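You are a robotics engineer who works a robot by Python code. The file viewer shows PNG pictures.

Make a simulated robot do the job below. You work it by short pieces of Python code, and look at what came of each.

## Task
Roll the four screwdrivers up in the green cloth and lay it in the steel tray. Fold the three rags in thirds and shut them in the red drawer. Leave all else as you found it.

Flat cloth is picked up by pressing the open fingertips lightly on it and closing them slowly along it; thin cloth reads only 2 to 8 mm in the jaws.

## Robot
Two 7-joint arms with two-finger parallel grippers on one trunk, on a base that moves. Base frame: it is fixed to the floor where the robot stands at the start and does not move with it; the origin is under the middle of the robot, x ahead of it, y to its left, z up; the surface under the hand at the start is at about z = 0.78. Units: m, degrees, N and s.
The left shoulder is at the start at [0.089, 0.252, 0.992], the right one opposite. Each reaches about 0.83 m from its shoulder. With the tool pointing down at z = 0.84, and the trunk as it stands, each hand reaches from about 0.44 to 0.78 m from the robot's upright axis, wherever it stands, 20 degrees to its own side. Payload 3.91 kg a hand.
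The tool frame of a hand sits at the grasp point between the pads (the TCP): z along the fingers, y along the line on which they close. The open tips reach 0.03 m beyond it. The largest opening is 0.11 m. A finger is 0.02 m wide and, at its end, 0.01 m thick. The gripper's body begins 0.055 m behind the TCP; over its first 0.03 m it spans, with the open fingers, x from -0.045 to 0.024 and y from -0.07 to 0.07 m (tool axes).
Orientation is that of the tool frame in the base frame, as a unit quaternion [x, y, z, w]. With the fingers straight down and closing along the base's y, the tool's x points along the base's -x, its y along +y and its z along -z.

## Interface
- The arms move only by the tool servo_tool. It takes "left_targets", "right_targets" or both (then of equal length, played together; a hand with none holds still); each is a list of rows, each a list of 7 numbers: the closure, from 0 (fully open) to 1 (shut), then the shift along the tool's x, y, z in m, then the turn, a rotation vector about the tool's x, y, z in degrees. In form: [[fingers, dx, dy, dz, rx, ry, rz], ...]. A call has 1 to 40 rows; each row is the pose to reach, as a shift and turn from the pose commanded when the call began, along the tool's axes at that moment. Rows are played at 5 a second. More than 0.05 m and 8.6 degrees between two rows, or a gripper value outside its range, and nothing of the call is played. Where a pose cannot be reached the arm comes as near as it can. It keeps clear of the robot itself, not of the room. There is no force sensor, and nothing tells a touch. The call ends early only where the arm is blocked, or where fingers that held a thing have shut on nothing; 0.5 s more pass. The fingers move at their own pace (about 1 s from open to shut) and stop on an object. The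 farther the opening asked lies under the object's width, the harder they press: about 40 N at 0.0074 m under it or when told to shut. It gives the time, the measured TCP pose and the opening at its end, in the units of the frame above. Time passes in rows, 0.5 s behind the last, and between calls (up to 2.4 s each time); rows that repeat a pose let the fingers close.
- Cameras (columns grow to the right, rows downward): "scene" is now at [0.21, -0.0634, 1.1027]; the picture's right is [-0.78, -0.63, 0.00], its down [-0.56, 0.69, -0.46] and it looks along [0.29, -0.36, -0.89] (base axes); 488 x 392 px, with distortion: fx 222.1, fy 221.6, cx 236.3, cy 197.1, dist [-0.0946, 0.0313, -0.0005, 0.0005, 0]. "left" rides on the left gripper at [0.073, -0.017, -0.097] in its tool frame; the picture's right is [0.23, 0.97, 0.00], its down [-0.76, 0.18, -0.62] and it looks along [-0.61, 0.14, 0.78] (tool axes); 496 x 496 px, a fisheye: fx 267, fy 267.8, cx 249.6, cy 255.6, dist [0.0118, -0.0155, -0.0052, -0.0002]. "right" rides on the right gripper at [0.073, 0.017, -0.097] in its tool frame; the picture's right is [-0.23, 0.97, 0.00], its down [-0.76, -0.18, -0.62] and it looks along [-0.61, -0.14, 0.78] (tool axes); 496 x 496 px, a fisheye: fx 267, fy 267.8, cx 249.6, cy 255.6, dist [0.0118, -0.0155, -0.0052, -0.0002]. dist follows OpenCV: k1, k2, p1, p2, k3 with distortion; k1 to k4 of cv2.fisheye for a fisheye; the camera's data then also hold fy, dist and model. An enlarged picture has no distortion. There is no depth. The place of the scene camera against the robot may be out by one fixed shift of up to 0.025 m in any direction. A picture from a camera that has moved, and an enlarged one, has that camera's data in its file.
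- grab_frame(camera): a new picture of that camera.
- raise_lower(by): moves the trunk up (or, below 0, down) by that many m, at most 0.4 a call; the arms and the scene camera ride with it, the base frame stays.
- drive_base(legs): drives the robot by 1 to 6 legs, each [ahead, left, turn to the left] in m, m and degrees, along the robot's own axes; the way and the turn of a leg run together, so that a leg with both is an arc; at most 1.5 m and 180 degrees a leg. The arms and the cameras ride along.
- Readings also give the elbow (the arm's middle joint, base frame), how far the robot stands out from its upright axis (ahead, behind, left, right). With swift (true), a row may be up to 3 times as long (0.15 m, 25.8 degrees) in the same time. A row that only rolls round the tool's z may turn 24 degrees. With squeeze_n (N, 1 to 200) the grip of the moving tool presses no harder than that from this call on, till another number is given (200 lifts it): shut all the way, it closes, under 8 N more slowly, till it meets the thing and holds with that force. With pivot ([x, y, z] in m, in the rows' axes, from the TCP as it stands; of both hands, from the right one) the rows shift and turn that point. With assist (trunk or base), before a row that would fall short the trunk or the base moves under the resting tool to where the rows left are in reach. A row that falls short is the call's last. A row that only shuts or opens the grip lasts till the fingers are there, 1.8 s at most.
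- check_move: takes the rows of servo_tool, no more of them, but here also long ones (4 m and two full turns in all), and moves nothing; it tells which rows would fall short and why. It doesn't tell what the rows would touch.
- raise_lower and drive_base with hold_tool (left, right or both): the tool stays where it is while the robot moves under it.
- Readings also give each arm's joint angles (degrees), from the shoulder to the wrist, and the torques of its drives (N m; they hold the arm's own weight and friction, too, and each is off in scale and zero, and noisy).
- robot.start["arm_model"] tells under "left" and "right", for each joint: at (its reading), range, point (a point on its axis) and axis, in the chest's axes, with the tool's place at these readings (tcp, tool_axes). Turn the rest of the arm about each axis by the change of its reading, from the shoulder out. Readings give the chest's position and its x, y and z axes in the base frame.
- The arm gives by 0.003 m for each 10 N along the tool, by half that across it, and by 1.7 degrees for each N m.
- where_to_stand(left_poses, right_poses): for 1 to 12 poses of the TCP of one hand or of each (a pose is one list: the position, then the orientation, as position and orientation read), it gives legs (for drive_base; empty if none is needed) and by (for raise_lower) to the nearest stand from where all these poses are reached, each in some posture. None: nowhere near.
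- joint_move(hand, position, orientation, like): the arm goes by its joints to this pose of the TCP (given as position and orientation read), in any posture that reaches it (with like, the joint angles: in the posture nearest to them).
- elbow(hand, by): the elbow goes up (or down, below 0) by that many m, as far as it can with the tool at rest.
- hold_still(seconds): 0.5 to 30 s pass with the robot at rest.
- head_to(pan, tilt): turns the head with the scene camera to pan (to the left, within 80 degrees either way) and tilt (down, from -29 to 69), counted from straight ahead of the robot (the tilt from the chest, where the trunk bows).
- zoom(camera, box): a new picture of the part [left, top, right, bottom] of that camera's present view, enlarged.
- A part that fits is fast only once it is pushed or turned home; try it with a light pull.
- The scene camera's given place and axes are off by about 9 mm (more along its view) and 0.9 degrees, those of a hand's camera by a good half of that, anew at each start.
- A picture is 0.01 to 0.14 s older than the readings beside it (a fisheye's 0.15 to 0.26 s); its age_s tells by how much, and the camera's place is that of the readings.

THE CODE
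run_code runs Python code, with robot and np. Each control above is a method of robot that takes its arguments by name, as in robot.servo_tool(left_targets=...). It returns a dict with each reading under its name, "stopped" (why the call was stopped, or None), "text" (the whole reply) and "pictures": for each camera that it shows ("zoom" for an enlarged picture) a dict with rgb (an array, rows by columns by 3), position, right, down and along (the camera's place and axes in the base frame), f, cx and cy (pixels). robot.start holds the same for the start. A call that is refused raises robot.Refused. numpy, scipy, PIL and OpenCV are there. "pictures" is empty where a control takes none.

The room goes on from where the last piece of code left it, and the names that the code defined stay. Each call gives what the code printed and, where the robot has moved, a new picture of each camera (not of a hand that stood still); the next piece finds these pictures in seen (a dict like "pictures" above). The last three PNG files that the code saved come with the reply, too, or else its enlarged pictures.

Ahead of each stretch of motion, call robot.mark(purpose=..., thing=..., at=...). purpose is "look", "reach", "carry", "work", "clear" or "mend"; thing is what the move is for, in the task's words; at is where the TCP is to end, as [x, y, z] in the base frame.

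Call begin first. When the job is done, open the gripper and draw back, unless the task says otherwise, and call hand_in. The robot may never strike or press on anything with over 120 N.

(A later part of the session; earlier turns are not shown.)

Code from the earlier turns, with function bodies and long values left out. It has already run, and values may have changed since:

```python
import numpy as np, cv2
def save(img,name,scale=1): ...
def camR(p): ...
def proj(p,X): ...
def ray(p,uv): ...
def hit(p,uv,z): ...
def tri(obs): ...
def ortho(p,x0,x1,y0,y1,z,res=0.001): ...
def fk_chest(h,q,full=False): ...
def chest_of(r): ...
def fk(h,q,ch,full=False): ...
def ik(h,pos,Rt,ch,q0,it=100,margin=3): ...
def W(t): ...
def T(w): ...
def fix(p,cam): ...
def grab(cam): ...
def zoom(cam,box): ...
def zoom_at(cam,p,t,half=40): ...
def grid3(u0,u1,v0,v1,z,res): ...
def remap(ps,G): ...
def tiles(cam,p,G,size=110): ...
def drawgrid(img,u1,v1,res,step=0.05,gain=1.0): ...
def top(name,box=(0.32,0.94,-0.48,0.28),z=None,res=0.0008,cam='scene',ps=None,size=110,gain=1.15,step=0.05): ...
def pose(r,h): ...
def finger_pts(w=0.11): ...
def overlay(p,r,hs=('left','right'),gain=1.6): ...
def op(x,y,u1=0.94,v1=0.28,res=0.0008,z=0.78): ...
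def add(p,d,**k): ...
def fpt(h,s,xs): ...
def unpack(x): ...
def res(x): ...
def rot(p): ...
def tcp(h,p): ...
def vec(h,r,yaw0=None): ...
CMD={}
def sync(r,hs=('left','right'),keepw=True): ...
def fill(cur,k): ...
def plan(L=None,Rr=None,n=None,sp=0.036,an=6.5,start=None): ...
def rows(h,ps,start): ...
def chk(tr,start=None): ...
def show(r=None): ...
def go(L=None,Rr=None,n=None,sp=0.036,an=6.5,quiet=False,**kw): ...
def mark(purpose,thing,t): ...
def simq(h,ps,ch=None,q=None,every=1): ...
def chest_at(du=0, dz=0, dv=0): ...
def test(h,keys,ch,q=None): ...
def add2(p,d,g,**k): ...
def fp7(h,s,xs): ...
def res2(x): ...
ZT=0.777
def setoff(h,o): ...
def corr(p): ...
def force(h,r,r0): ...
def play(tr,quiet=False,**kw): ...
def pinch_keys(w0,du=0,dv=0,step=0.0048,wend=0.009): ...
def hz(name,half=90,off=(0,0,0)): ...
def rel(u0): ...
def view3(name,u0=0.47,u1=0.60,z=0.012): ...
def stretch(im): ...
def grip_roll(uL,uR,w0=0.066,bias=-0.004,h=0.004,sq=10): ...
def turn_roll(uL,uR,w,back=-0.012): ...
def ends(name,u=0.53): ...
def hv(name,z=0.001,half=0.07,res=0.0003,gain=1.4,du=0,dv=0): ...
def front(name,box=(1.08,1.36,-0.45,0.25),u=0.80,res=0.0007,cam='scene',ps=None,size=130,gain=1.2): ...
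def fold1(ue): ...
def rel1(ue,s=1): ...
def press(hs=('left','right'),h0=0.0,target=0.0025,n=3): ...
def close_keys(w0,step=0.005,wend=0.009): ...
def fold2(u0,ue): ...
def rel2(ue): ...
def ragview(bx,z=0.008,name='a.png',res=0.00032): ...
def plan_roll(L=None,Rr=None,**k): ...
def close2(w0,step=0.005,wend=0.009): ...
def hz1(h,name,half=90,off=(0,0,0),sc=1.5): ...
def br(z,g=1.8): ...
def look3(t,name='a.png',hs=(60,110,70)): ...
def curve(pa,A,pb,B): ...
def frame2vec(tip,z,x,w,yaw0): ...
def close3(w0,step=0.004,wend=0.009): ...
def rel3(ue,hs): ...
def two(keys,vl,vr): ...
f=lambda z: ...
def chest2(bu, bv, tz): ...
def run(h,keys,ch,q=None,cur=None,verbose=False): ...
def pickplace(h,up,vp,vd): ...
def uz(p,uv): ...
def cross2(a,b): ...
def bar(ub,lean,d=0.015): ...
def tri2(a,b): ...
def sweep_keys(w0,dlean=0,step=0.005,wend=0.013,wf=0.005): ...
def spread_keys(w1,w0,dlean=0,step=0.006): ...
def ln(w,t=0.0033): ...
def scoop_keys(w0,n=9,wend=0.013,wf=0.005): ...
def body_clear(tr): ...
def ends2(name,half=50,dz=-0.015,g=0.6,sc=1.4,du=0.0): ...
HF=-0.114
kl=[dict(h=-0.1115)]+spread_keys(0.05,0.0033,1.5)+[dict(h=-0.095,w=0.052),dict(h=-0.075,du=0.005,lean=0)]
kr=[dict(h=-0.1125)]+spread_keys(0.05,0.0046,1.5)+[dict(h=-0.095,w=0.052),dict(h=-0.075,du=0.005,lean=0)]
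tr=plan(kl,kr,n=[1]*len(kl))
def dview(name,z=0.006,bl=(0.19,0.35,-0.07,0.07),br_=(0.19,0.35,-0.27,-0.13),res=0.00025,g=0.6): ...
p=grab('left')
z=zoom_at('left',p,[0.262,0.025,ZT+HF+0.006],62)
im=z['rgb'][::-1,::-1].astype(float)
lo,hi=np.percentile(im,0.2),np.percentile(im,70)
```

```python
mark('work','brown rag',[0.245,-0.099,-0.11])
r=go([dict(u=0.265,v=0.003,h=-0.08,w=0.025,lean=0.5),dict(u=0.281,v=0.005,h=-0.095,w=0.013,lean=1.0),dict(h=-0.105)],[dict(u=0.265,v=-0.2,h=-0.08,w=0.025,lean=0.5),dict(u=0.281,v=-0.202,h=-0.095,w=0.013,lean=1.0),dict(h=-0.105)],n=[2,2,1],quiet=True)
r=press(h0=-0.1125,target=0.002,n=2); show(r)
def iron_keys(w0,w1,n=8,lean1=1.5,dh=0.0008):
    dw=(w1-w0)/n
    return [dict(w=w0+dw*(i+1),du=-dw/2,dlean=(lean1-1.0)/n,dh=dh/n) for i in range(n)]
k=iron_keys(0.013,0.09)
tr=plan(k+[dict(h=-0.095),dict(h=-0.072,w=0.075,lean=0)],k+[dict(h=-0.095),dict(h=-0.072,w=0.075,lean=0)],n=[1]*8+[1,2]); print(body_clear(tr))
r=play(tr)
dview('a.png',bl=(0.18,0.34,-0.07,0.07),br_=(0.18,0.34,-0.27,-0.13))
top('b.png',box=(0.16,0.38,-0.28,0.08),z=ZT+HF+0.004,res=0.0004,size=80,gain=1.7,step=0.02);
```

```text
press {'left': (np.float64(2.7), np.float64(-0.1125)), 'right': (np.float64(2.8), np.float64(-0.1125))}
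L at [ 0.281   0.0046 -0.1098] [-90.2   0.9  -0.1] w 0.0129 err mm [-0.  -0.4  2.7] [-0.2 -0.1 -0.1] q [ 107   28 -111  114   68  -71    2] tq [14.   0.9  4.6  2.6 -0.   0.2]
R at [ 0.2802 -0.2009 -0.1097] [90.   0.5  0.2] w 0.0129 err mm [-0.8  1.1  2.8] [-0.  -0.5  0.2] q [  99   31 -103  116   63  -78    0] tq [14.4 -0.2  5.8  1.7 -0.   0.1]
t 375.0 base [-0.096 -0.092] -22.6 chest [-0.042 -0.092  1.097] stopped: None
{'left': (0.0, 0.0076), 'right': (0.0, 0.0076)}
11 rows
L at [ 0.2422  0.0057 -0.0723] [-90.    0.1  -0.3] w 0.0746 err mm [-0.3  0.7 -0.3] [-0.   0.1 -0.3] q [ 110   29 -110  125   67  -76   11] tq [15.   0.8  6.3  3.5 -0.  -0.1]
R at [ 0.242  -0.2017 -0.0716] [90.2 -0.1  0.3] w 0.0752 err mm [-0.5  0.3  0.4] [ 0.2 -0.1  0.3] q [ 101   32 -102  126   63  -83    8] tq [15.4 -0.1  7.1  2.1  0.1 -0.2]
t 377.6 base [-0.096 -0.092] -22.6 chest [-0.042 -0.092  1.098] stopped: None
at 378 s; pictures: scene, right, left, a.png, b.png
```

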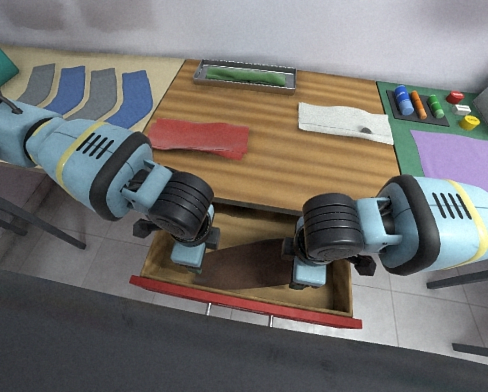

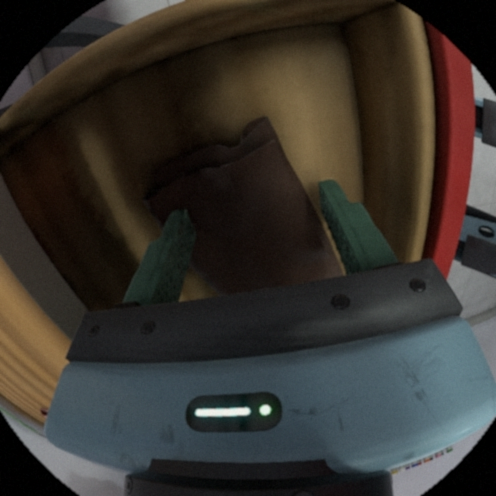

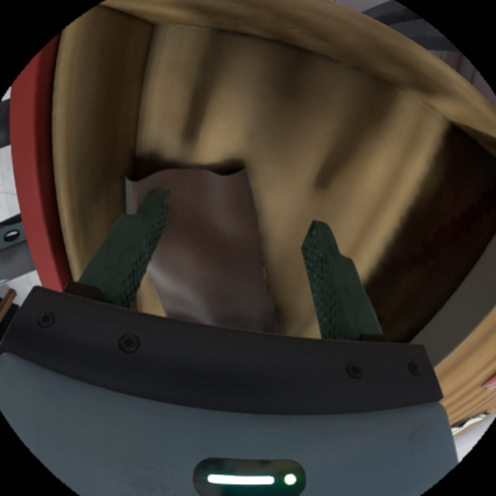

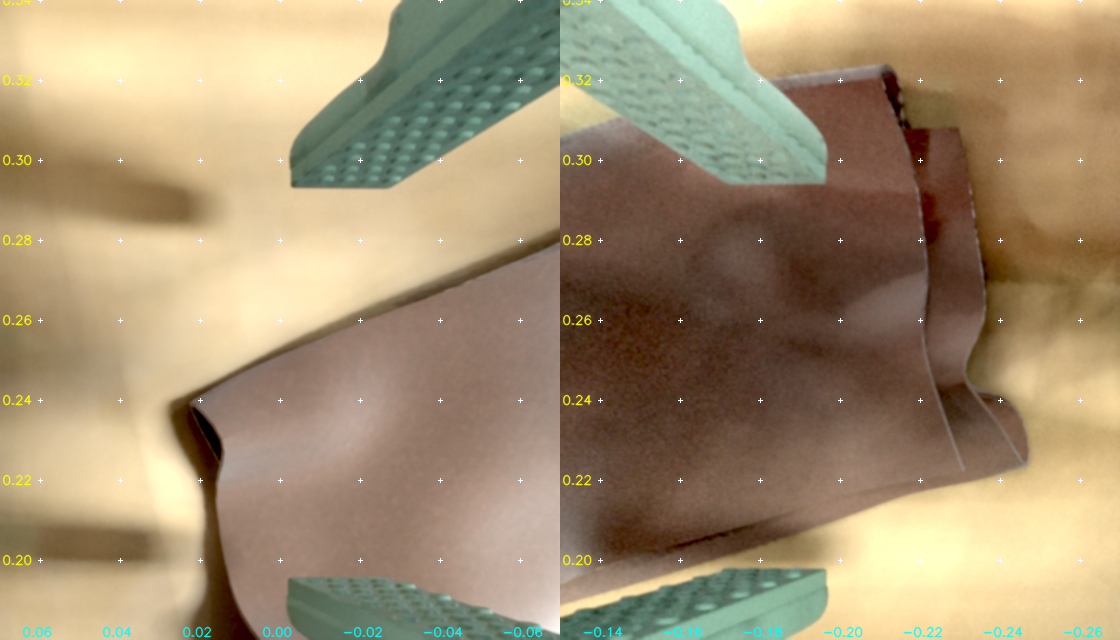

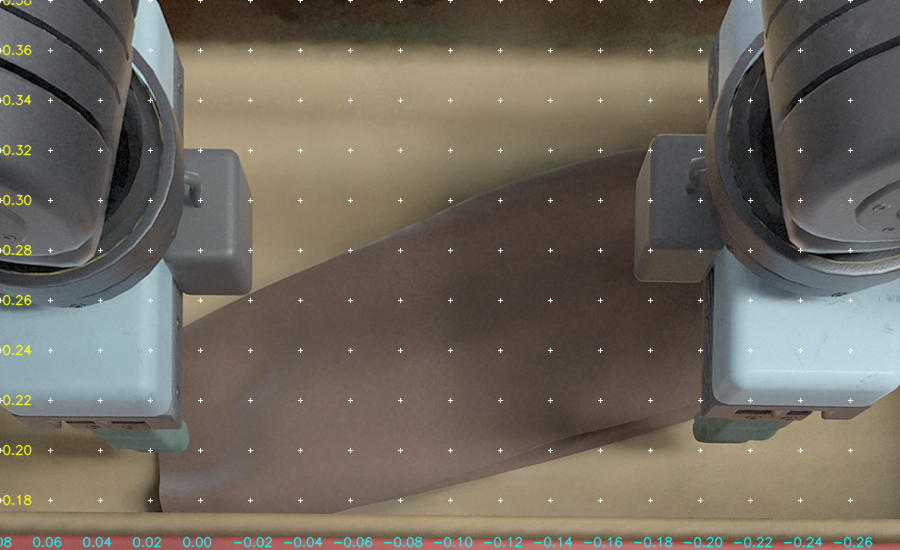

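```python
mark('mend','brown rag',[0.285,0.0,-0.11])
L=[dict(u=0.228,v=-0.002,h=-0.085,w=0.03,lean=-3),dict(u=0.226,v=-0.006,h=-0.10,w=0.012,lean=-5),dict(h=-0.1085)]
tr=plan(L,None,n=[2,2,2]); print(body_clear(tr)); r=play(tr,quiet=True)
e=vec('left',r,-90)[2]-CMD['left'][2]; print(e)
h1=CMD['left'][2]+ (e-0.0015 if e>0.0005 else -0.003)
L=[dict(h=h1),dict(u=0.256,v=-0.001,lean=-9,h=h1+0.0007),dict(u=0.285,v=0.002,lean=-14,h=h1+0.0015),dict(u=0.275,h=-0.085,lean=-12),dict(u=0.255,h=-0.05,lean=-8,w=0.03)]
tr=plan(L,None,n=[1,4,4,2,2]); print(body_clear(tr)); r=play(tr)
dview('a.png',bl=(0.18,0.34,-0.07,0.07),br_=(0.18,0.34,-0.27,-0.13))
top('b.png',box=(0.16,0.38,-0.28,0.08),z=ZT+HF+0.004,res=0.0004,size=80,gain=1.7,step=0.02);
```

```text
{'left': (0.0409, 0.0079)}
0.00010520349438743193
{'left': (0.0082, 0.0015)}
13 rows
L at [ 0.2548  0.0023 -0.0501] [-90.1  -8.2  -0.2] w 0.0304 err mm [-0.2  0.3 -0.1] [-0.1 -0.2 -0.2] q [ 114   28 -111  130   61  -78   17] tq [14.   0.7  5.8  2.7 -0.2 -0.1]
R at [ 0.2421 -0.2015 -0.0718] [90.2 -0.   0.2] w 0.0752 err mm [-0.4  0.5  0.2] [ 0.2 -0.   0.2] q [ 101   32 -102  126   63  -83    8] tq [14.8  0.2  6.7  2.2  0.  -0.1]
t 382.7 base [-0.096 -0.092] -22.6 chest [-0.041 -0.092  1.096] stopped: None
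at 383 s; pictures: scene, left, a.png, b.png
```

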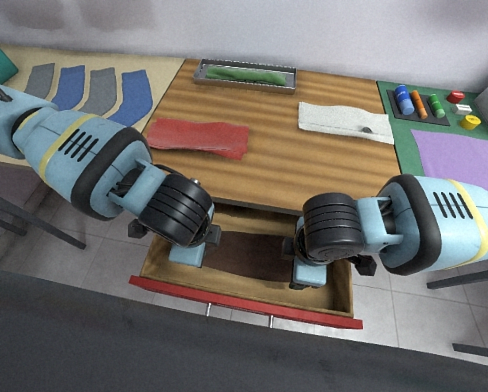

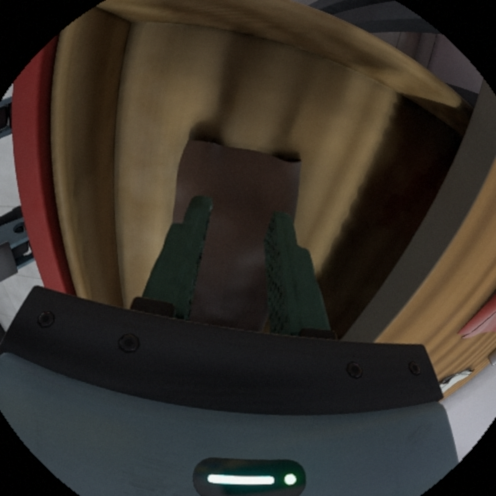

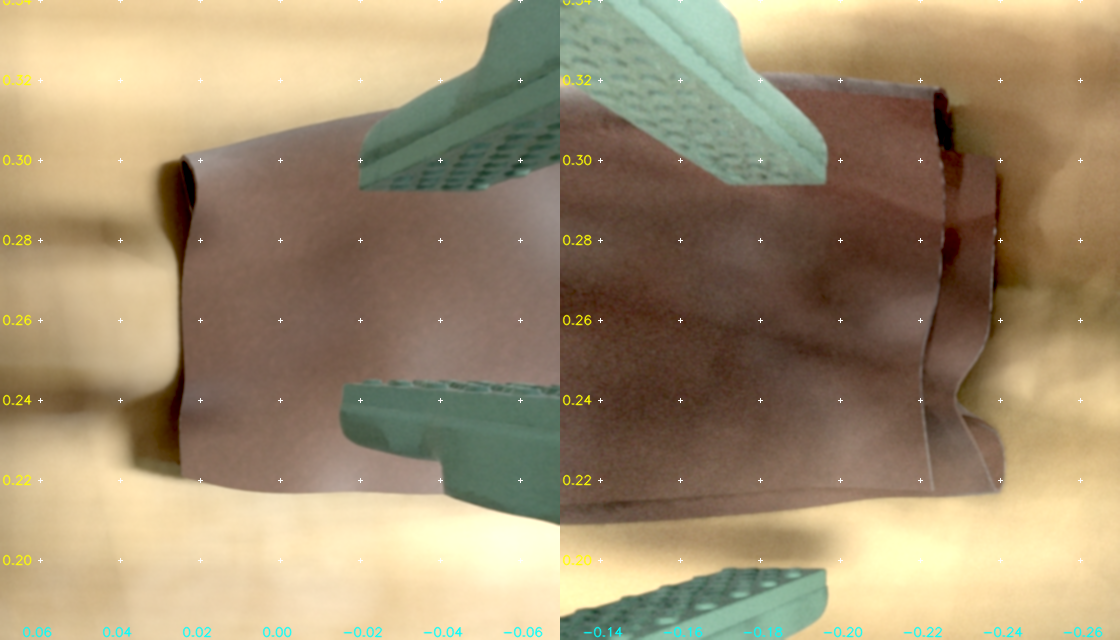

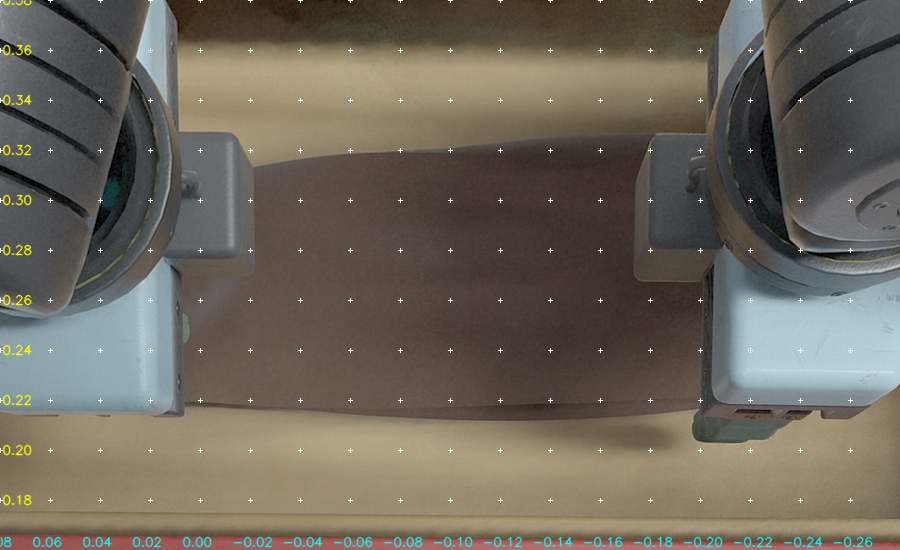

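```python
L=[dict(u=0.258,v=0.01,h=0.0,lean=-8,w=0.04),dict(u=0.30,v=0.06,h=0.045,lean=-6,w=0.05),dict(u=0.42,v=0.155,h=0.05,lean=-3,w=0.056),dict(u=0.474,v=0.183,h=0.03,lean=-3)]
Rr=[dict(u=0.25,v=-0.195,h=-0.015,lean=-5,w=0.065),dict(u=0.30,v=-0.145,h=0.04,lean=-5,w=0.06),dict(u=0.42,v=-0.047,h=0.05,lean=-3,w=0.056),dict(u=0.476,v=-0.018,h=0.03,lean=-3)]
tr=plan(L,Rr,n=[3,3,4,3]); print(chk(tr),body_clear(tr))
ex=[dict(h=-0.004),dict(u=0.505,lean=-8,w=0),dict(u=0.515,h=0.05,lean=-12)]
t2=plan(L+ex,Rr+ex,n=[3,3,4,3,2,3,2]); print(chk(t2))
for h in t2:
    o=simq(h,t2[h]); print(h,np.round(o[-3][0]).astype(int),round(o[-3][1],4),np.round(o[4][0]).astype(int))
```

```text
every row is in reach {'left': (0.0486, 0.0602), 'right': (0.0392, 0.0269)}
every row is in reach
left [ 120   42 -104   86   85  -70  -45] 0.0002 [ 124   38 -104  133   77  -80    6]
right [111  -9 -92  50  76 -80 -29] 0.0002 [112  26 -93 126  75 -90  10]
at 383 s; pictures: scene
```

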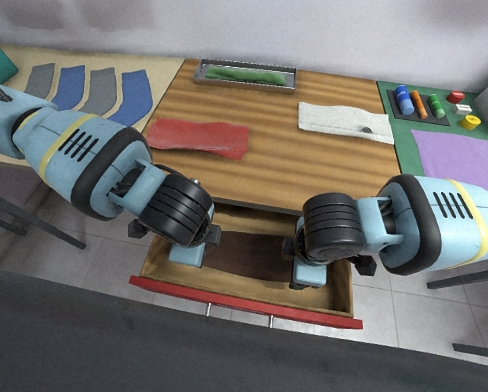

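```python
mark('reach','red rag',[0.475,0.083,0.03])
r=play(tr)
hv('b.png',half=0.07,z=0.004,du=0.03,gain=1.2)
ends2('a.png',half=100,dz=-0.028,du=0.02,g=0.8)
```

```text
14 rows
L at [0.4746 0.1836 0.0296] [-90.3  -3.1  -0. ] w 0.0564 err mm [ 0.6  0.6 -0.4] [-0.3 -0.1 -0. ] q [ 122   45 -102   90   89  -77  -45] tq [19.2  1.   7.5  0.8 -0.2  0. ]
R at [ 0.475  -0.0173  0.0301] [90.1 -2.9 -0. ] w 0.0571 err mm [-1.   0.7  0.1] [ 0.1  0.1 -0. ] q [113  -7 -89  56  80 -86 -26] tq [22.8 -0.5  6.8  0.7 -0.   0.1]
t 386.0 base [-0.096 -0.092] -22.6 chest [-0.042 -0.092  1.098] stopped: None
at 386 s; pictures: scene, right, left, b.png, a.png
```

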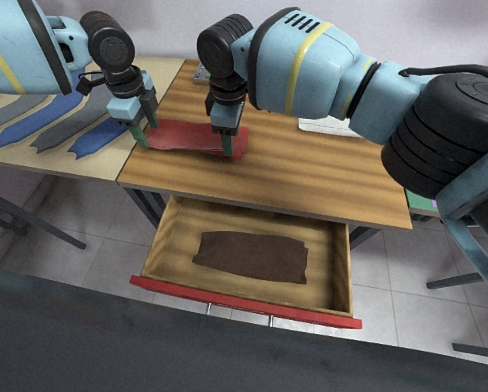

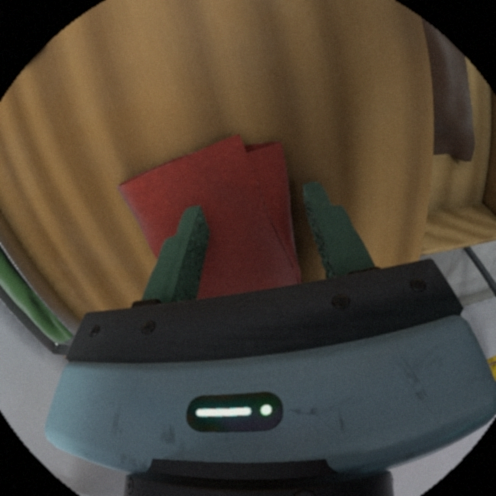

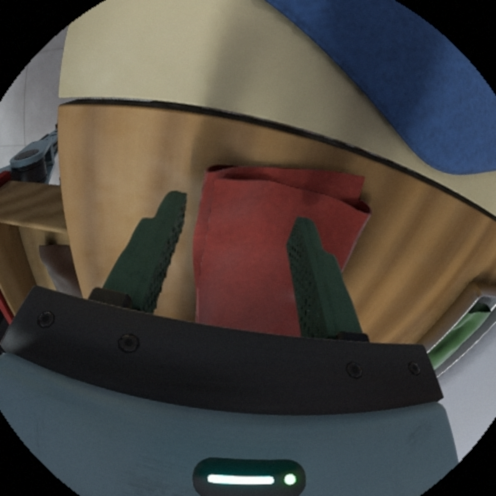

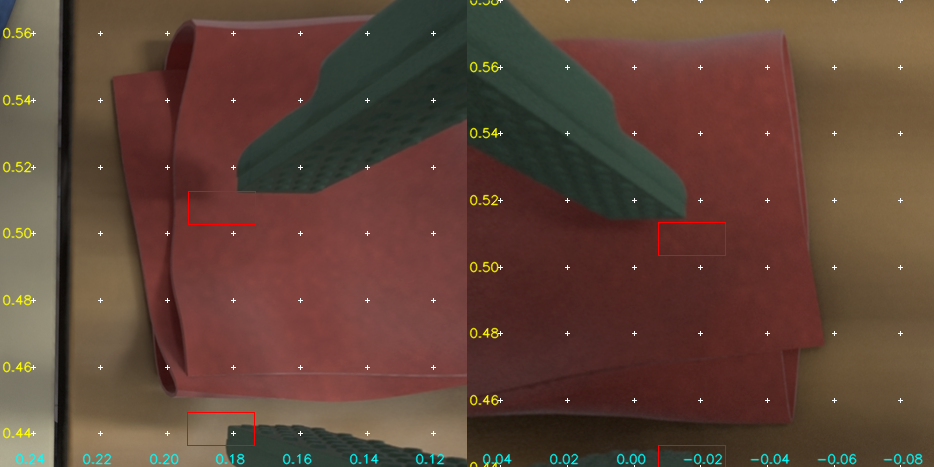

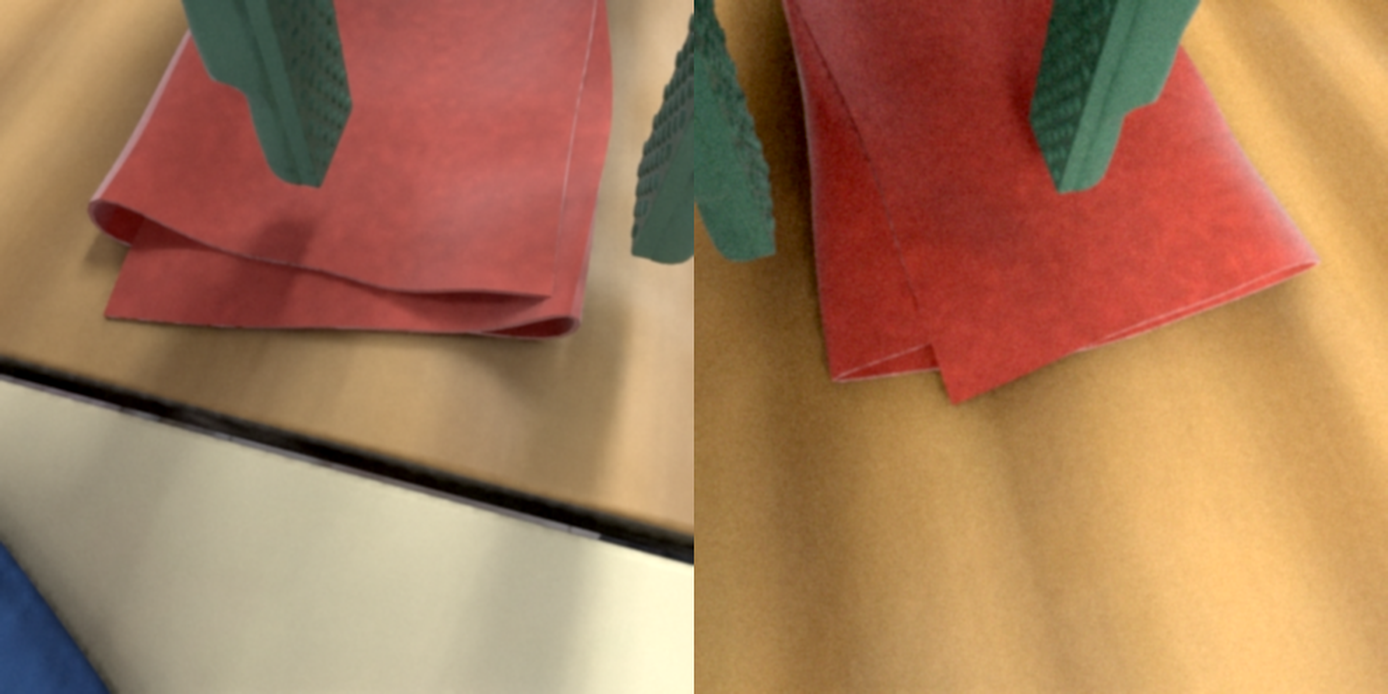

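```python
def ln(w,t=0.004): return max(-9.0,-np.degrees(np.arcsin(t/(w+0.007))))
def scoop(w0,w1,n,t=0.004):
    dw=(w0-w1)/n
    return [dict(w=w0-dw*(i+1),du=dw/2,lean=ln(w0-dw*(i+1),t)) for i in range(n)]
W0=0.05
mark('reach','red rag',[0.493,0.083,0.0])
r=go([dict(u=0.469,v=0.178,h=0.017,w=W0,lean=ln(W0)),dict(h=0.006)],[dict(u=0.473,v=-0.012,h=0.017,w=W0,lean=ln(W0)),dict(h=0.006)],n=[2,2],quiet=True)
r=press(h0=-0.0015,target=0.004,n=2); show(r)
k=scoop(W0,0.028,4)
r=go(k,k,n=[1]*4)
ends2('a.png',half=75,dz=0.003,du=0.0,g=0.8)
```

```text
press {'left': (np.float64(5.3), np.float64(-0.0015)), 'right': (np.float64(3.0), np.float64(-0.0015))}
press {'left': (np.float64(5.2), np.float64(-0.0015)), 'right': (np.float64(3.9), np.float64(-0.0025))}
L at [0.4694 0.1781 0.0037] [-90.4  -3.9  -0. ] w 0.0502 err mm [0.4 0.1 5.2] [-0.4  0.1 -0. ] q [ 120   45 -103   92   86  -74  -43] tq [14.   0.1  4.9  0.4 -0.3  0.2]
R at [ 0.4718 -0.0113  0.0014] [90.1 -3.9 -0. ] w 0.0502 err mm [-1.2  0.7  3.9] [ 0.1  0.1 -0. ] q [110  -8 -90  55  77 -84 -26] tq [16.9 -1.6  4.5  0.2 -0.   0.2]
t 388.2 base [-0.096 -0.092] -22.6 chest [-0.043 -0.092  1.098] stopped: None
4 rows
L at [0.4764 0.1778 0.0039] [-90.4  -5.9  -0. ] w 0.0277 err mm [-3.6 -0.2  5.4] [-0.4  0.6 -0. ] q [ 119   45 -102   91   84  -73  -42] tq [15.5  0.9  6.1 -1.  -1.1  1. ]
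R at [ 0.4788 -0.0103  0.0019] [90.1 -6.1 -0.2] w 0.0274 err mm [-5.2  1.7  4.4] [ 0.1  0.5 -0.2] q [110  -8 -91  55  76 -82 -25] tq [20.7 -0.1  4.2 -1.4 -0.9  0.7]
t 389.5 base [-0.096 -0.092] -22.6 chest [-0.044 -0.093  1.098] stopped: None
at 389 s; pictures: scene, right, left, a.png
```

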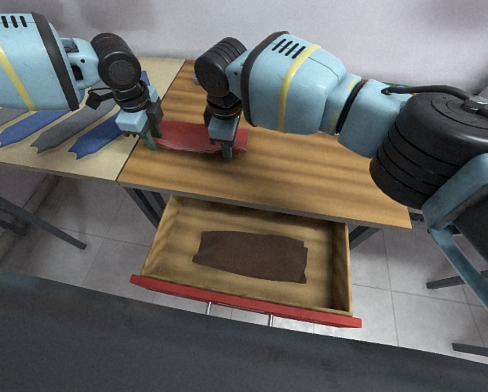

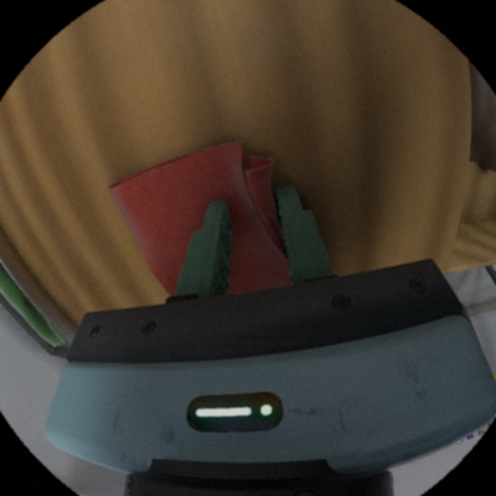

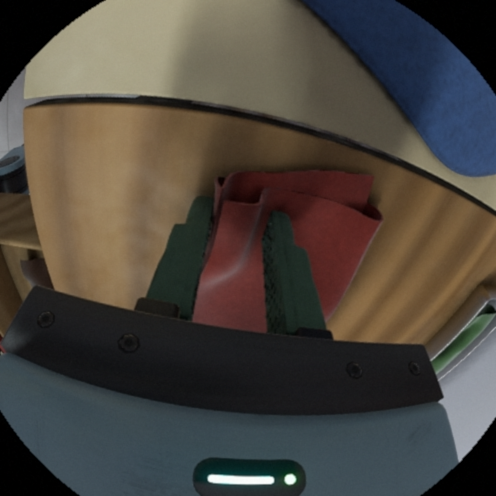

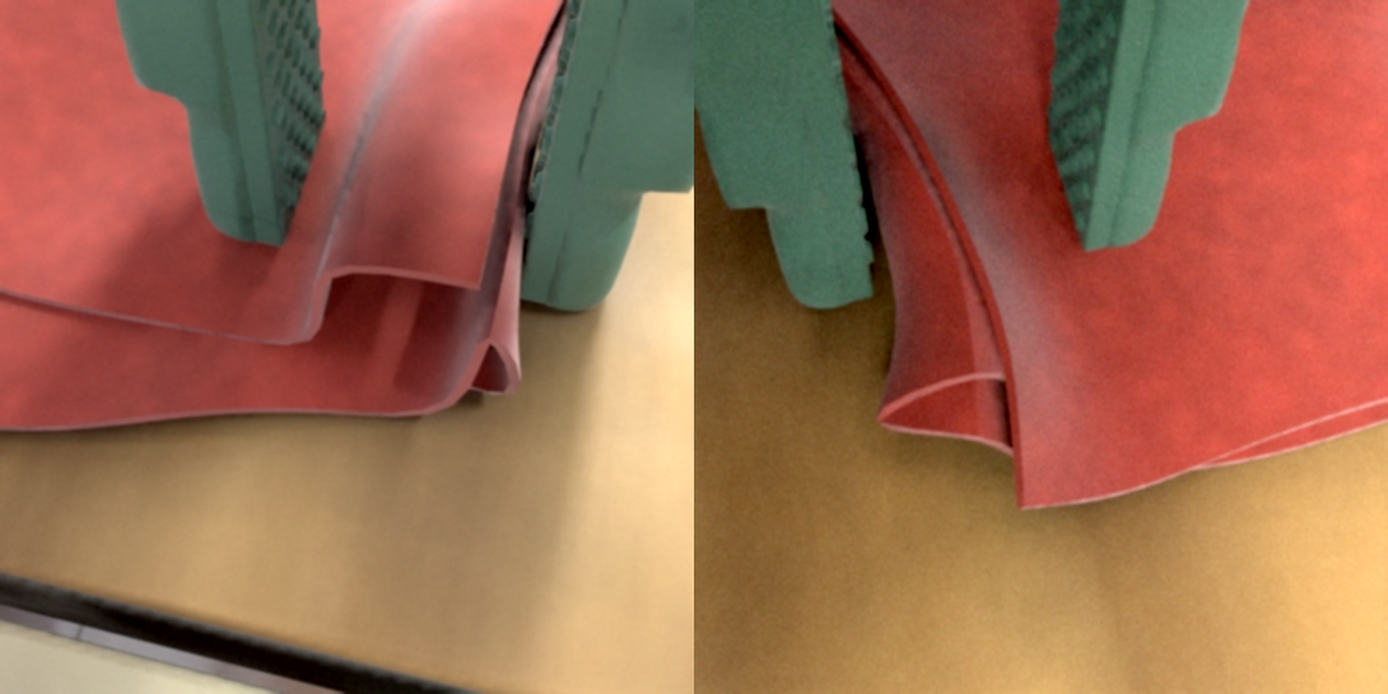

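```python
k=scoop(0.028,0.013,3)+[dict(w=0,du=0.003),{},{}]
r=go(k,k,n=[1]*len(k),squeeze_n=40)
ends2('a.png',half=65,dz=0.003,du=0.005,g=0.8)
top('b.png',box=(0.42,0.62,-0.08,0.26),z=ZT+0.004,res=0.0004,size=80,gain=1.3,step=0.02);
```

```text
6 rows
L at [0.49   0.1771 0.0054] [-90.2  -9.2   0. ] w 0.0073 err mm [-0.5 -0.9  6.9] [-0.2 -0.2  0. ] q [ 119   45 -102   91   82  -71  -42] tq [12.4  1.6  3.1 -0.  -0.4  0.2]
R at [ 0.4926 -0.01    0.0019] [90.3 -9.4 -0. ] w 0.0056 err mm [-1.9  2.   4.4] [ 0.3 -0.4 -0. ] q [111  -9 -91  55  74 -80 -25] tq [18.5 -0.3  4.4 -0.7 -0.2 -0.2]
t 390.9 base [-0.096 -0.092] -22.6 chest [-0.043 -0.092  1.098] stopped: None
at 391 s; pictures: scene, right, left, a.png, b.png
```

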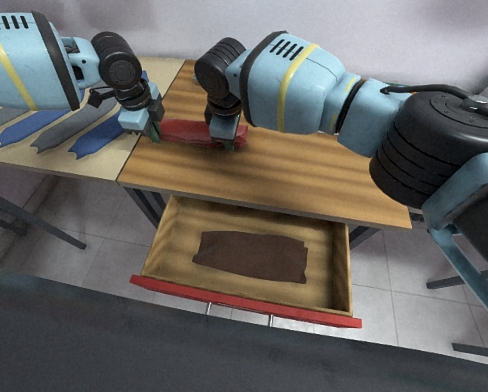

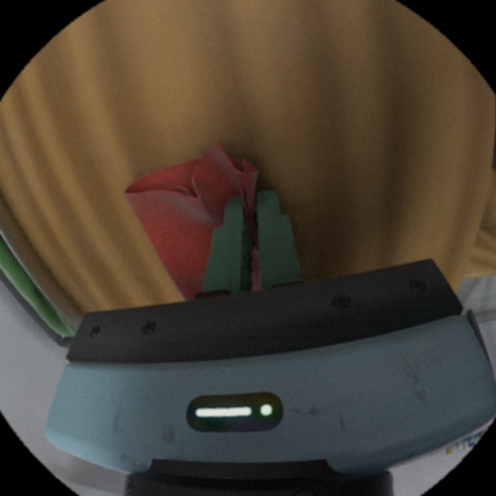

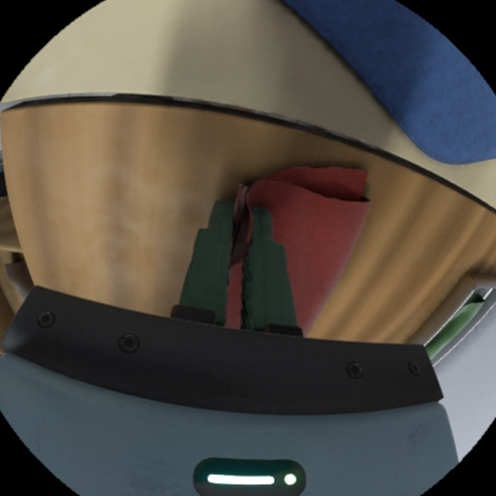

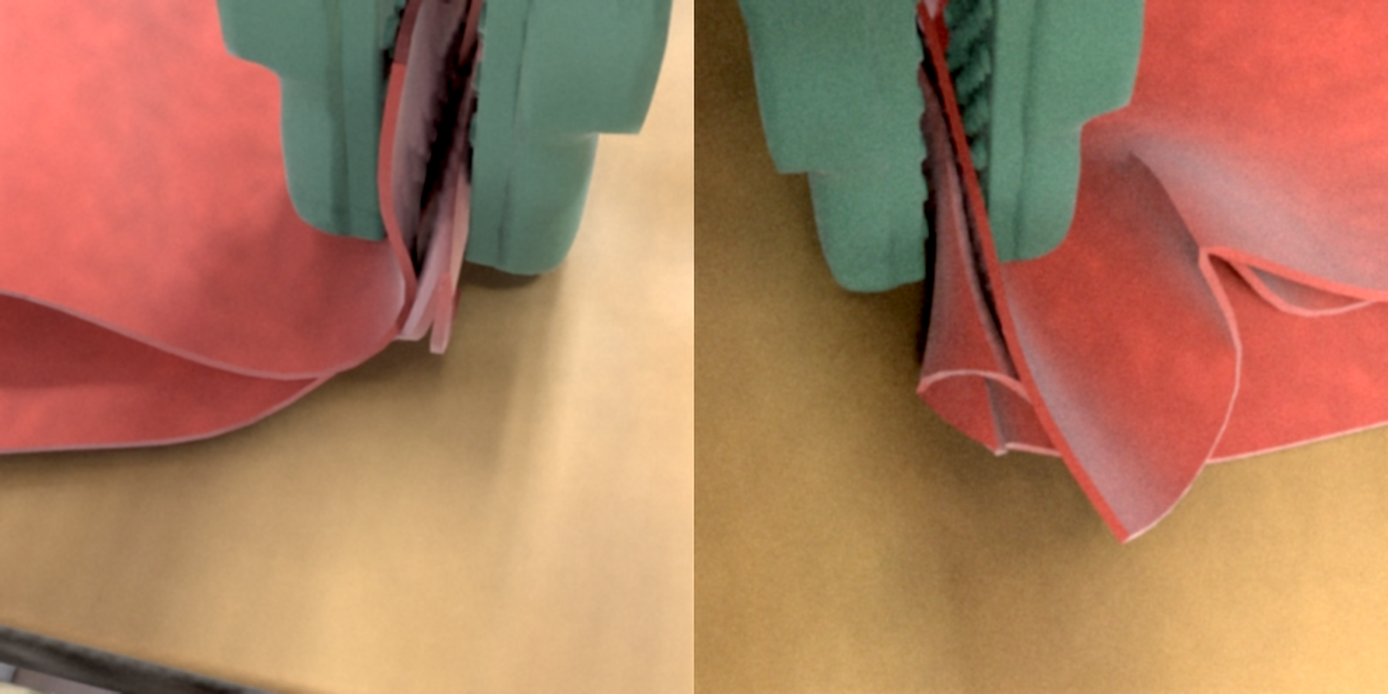

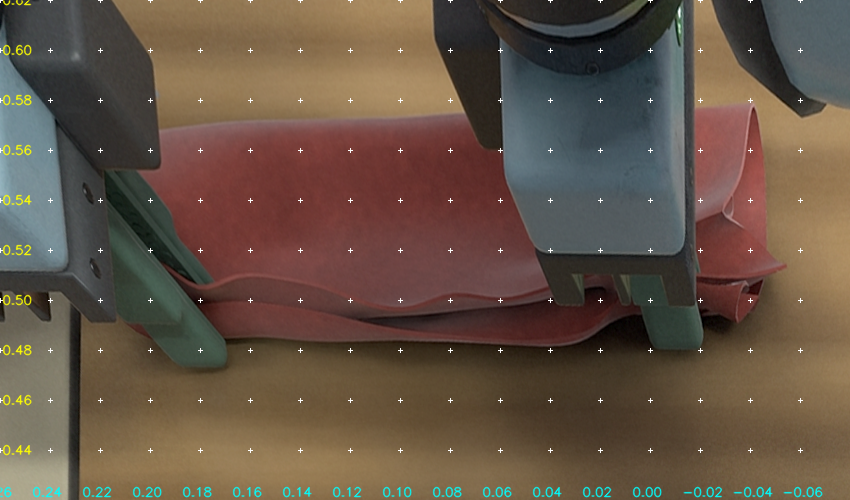

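```python
keys=[dict(du=0.012,h=0.04,lean=-12),dict(u=0.50,h=0.095,lean=-17),dict(u=0.41,h=0.112,lean=-22),dict(u=0.315,h=0.098,lean=-29),dict(u=0.303,h=0.03,lean=-38),dict(u=0.321,h=-0.024,lean=-45),dict(u=0.319,h=-0.045,lean=-42),dict(u=0.294,h=-0.073,lean=-30),dict(u=0.266,h=-0.092,lean=-16),dict(u=0.249,h=-0.1,lean=-5)]
sh=[0,-0.017,-0.105,-0.175]+[-0.183]*6
L,Rr=two(keys,[0.178+s for s in sh],[-0.012+s for s in sh])
tr=plan(L,Rr,n=[3,3,4,4,3,3,3,3,3,3]); c=chk(tr); print(c,body_clear(tr)); assert 'every row' in c and min(min(v) for v in body_clear(tr).values())>0.004
mark('carry','red rag',[0.249,-0.1,-0.1])
r=play({h:p[:6] for h,p in tr.items()})
assert min(r['left_width'],r['right_width'])>0.0028
ends2('b.png',half=60,dz=-0.015,g=0.8)
TR=tr
```

```text
every row is in reach {'left': (0.0128, 0.0112), 'right': (0.0128, 0.0112)}
6 rows
L at [0.5001 0.1611 0.0948] [-89.8 -17.   -0.2] w 0.0033 err mm [ 0.1  0.1 -0.2] [ 0.2  0.  -0.2] q [ 129   46 -101   99   81  -74  -36] tq [17.8 -0.   7.8 -0.2 -0.4 -0.1]
R at [ 0.4994 -0.0282  0.0954] [ 90.2 -17.2  -0.1] w 0.0053 err mm [-0.6  0.8  0.4] [ 0.2 -0.2 -0.1] q [120  -2 -90  70  73 -85 -17] tq [22.3 -0.1  7.8 -0.7 -0.2 -0.3]
t 392.6 base [-0.096 -0.092] -22.6 chest [-0.041 -0.092  1.098] stopped: None
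at 393 s; pictures: scene, right, left, b.png
```

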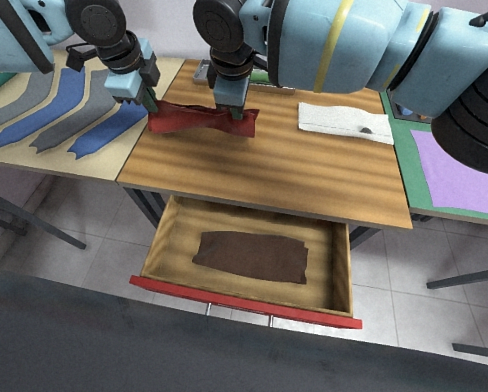

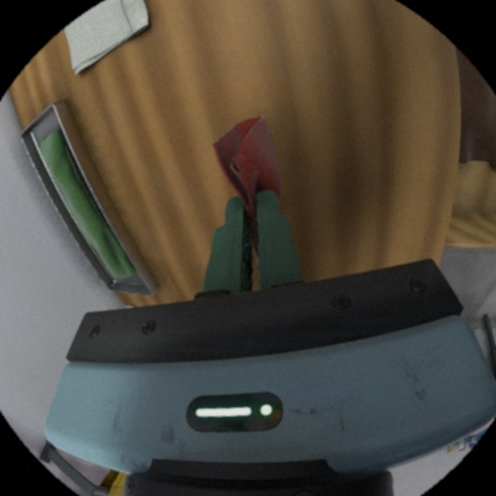

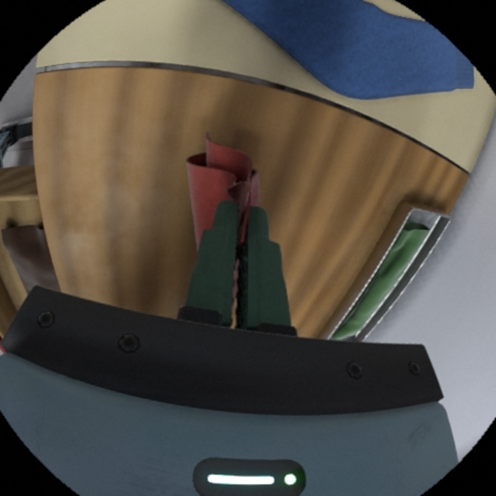

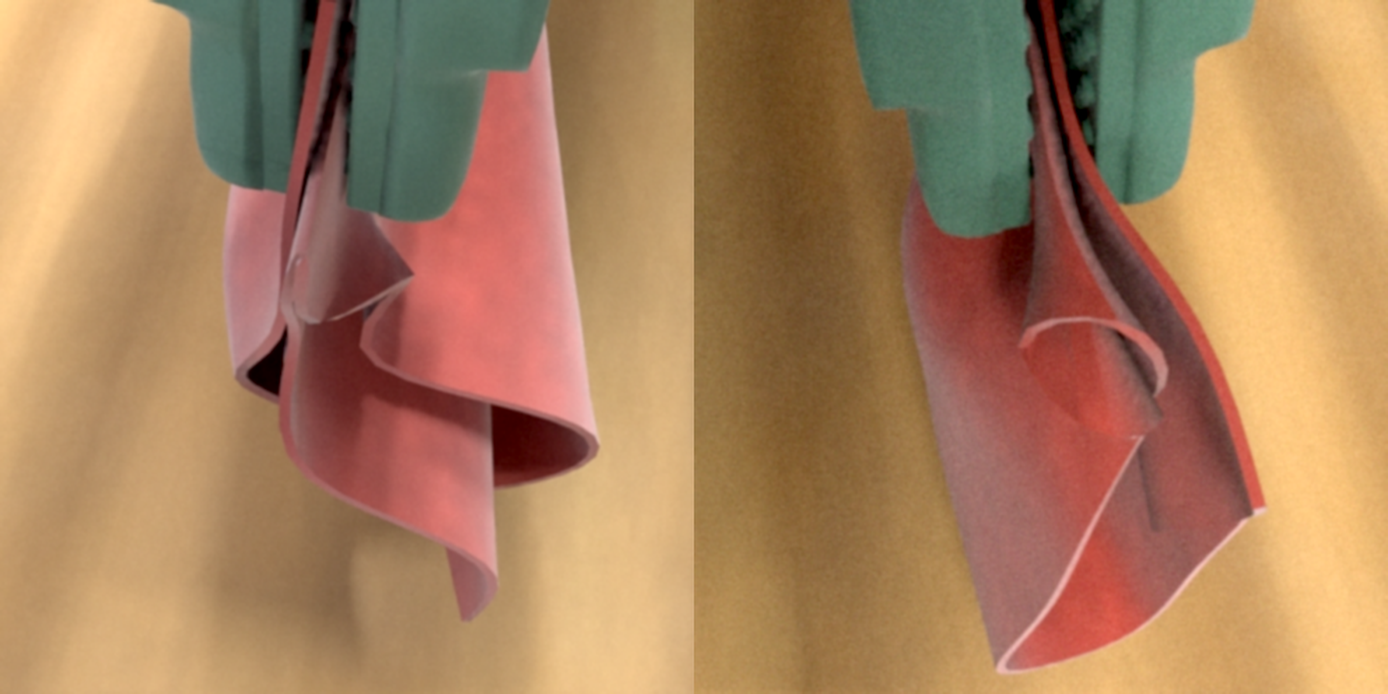

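```python
kl=[dict(u=0.41,h=0.115,lean=-22),dict(u=0.315,h=0.105,lean=-29),dict(u=0.303,h=0.04,lean=-38),dict(u=0.321,h=-0.014,lean=-45),dict(u=0.319,h=-0.036,lean=-42),dict(u=0.29,h=-0.063,lean=-30),dict(u=0.256,h=-0.083,lean=-16),dict(u=0.236,h=-0.097,lean=-5)]
kr=[dict(u=0.41,h=0.112,lean=-22),dict(u=0.315,h=0.098,lean=-29),dict(u=0.303,h=0.03,lean=-38),dict(u=0.321,h=-0.024,lean=-45),dict(u=0.319,h=-0.045,lean=-42),dict(u=0.293,h=-0.071,lean=-30),dict(u=0.264,h=-0.089,lean=-16),dict(u=0.246,h=-0.098,lean=-5)]
sh=[-0.105,-0.175]+[-0.183]*6
L=[dict(k,v=0.179+s) for k,s in zip(kl,sh)]; Rr=[dict(k,v=-0.013+s) for k,s in zip(kr,sh)]
tr=plan(L,Rr,n=[4,4,3,3,3,3,3,3]); c=chk(tr); print(c,body_clear(tr)); assert 'every row' in c and min(min(v) for v in body_clear(tr).values())>0.003
mark('carry','red rag',[0.241,-0.1,-0.098])
r=play(tr)
ends2('a.png',half=95,dz=-0.008,du=0.025)
top('b.png',box=(0.16,0.38,-0.28,0.08),z=ZT+HF+0.008,res=0.0004,size=80,gain=1.7,step=0.02);
```

```text
every row is in reach {'left': (0.0128, 0.0159), 'right': (0.0128, 0.0124)}
26 rows
L at [ 0.2365 -0.0032 -0.097 ] [-90.3  -5.1  -0. ] w 0.0033 err mm [0.5 0.8 0. ] [-0.3 -0.1 -0. ] q [ 112   24 -118  126   58  -72   20] tq [13.9  1.   4.7  3.3  0.2 -0.2]
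R at [ 0.2454 -0.1948 -0.0971] [89.8 -5.  -0. ] w 0.0053 err mm [-0.6  1.2  0.9] [-0.2  0.  -0. ] q [ 105   28 -112  126   56  -76   15] tq [14.2  0.5  5.9  2.2  0.  -0.3]
t 399.0 base [-0.096 -0.092] -22.6 chest [-0.041 -0.092  1.097] stopped: None
at 399 s; pictures: scene, right, left, a.png, b.png
```

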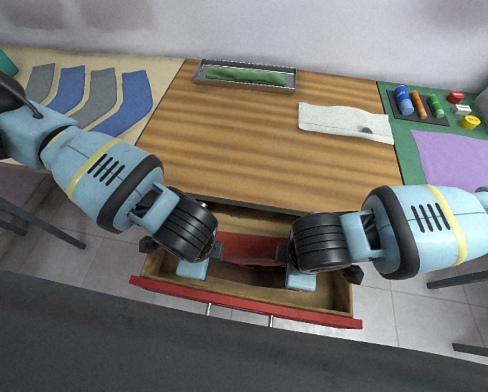

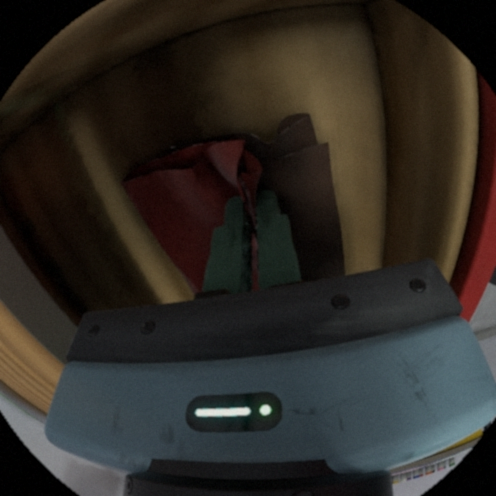

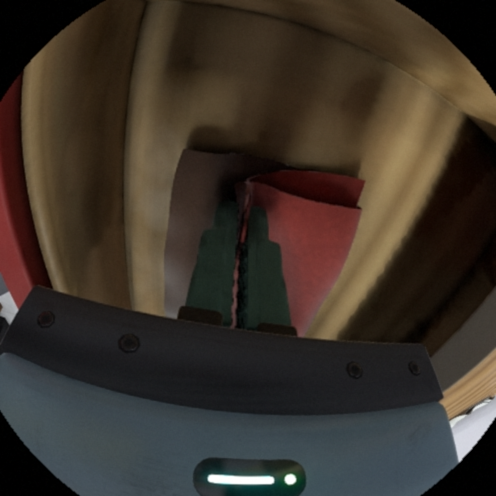

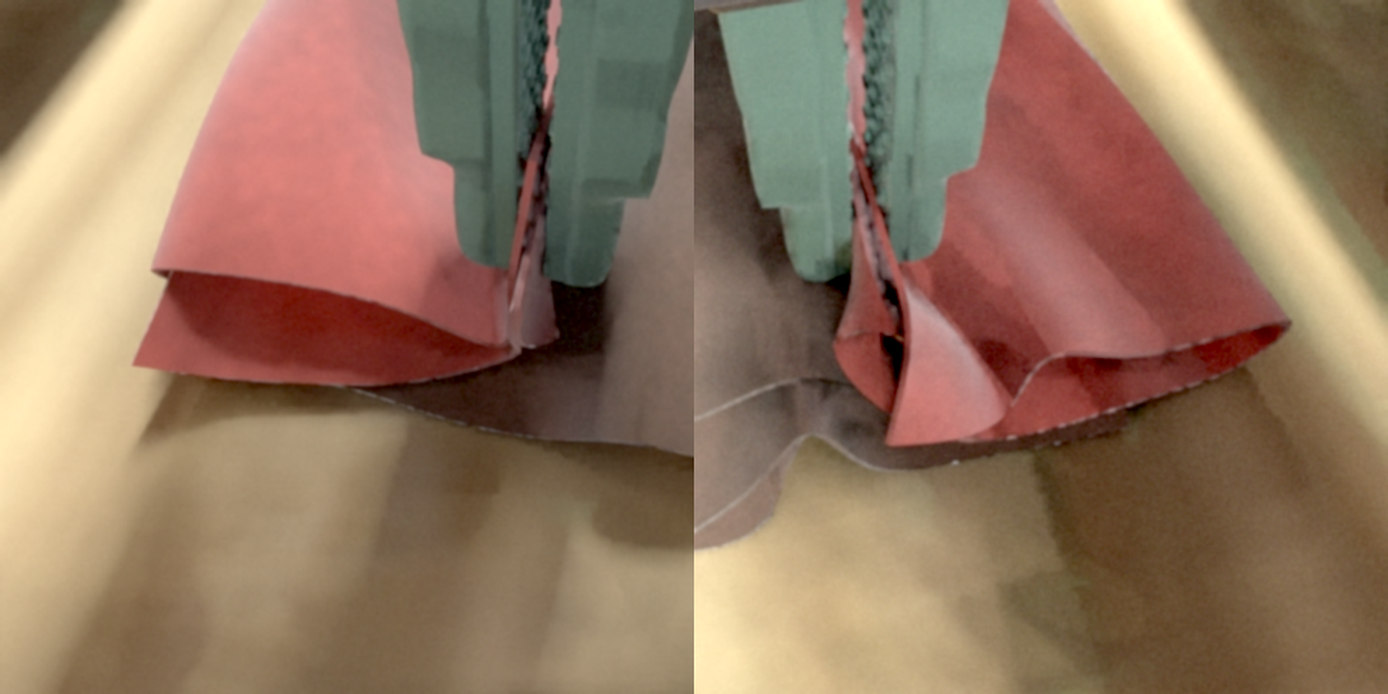

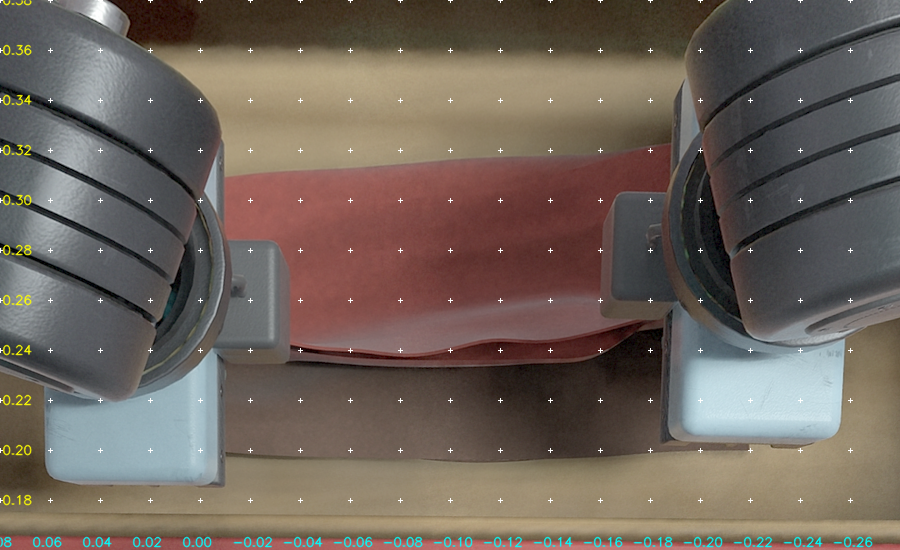

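```python
mark('clear','red rag',[0.222,-0.099,-0.065])
def rel_keys(w0,h0):
    return [dict(h=h0,w=0.014,du=-(0.014-w0)/2,lean=-3.5),dict(w=0.026,du=-0.006,lean=-2),dict(w=0.038,du=-0.006,lean=-1),dict(w=0.048,du=-0.005,lean=0),{},dict(dh=0.016,du=0.002),dict(dh=0.018,du=0.005)]
tr=plan(rel_keys(0.0033,-0.1),rel_keys(0.0053,-0.1),n=[2,1,1,1,1,1,1]); print(body_clear(tr))
for h in tr:
    ww=tr[h][:,6]; ww[(ww>1e-6)&(ww<0.012)]=0.012
r=play(tr)
dview('a.png',z=0.014,bl=(0.18,0.34,-0.07,0.07),br_=(0.18,0.34,-0.27,-0.13),g=0.7)
top('b.png',box=(0.16,0.38,-0.28,0.08),z=ZT+HF+0.012,res=0.0004,size=80,gain=1.7,step=0.02);
```

```text
{'left': (0.0435, 0.0076), 'right': (0.033, 0.0164)}
8 rows
L at [ 0.2205 -0.0035 -0.0666] [-90.2  -0.1   0.1] w 0.0482 err mm [-0.2  0.5 -0.6] [-0.2 -0.1  0.1] q [ 114   26 -115  129   67  -73   17] tq [14.3  0.6  5.2  2.9  0.  -0.1]
R at [ 0.2309 -0.1954 -0.0657] [90.2 -0.2 -0. ] w 0.0482 err mm [-0.8  0.6  0.3] [ 0.2 -0.2 -0. ] q [ 109   30 -110  128   66  -77   14] tq [15.7  0.2  6.9  1.8  0.1 -0. ]
t 401.2 base [-0.096 -0.092] -22.6 chest [-0.041 -0.092  1.096] stopped: None
at 401 s; pictures: scene, right, left, a.png, b.png
```

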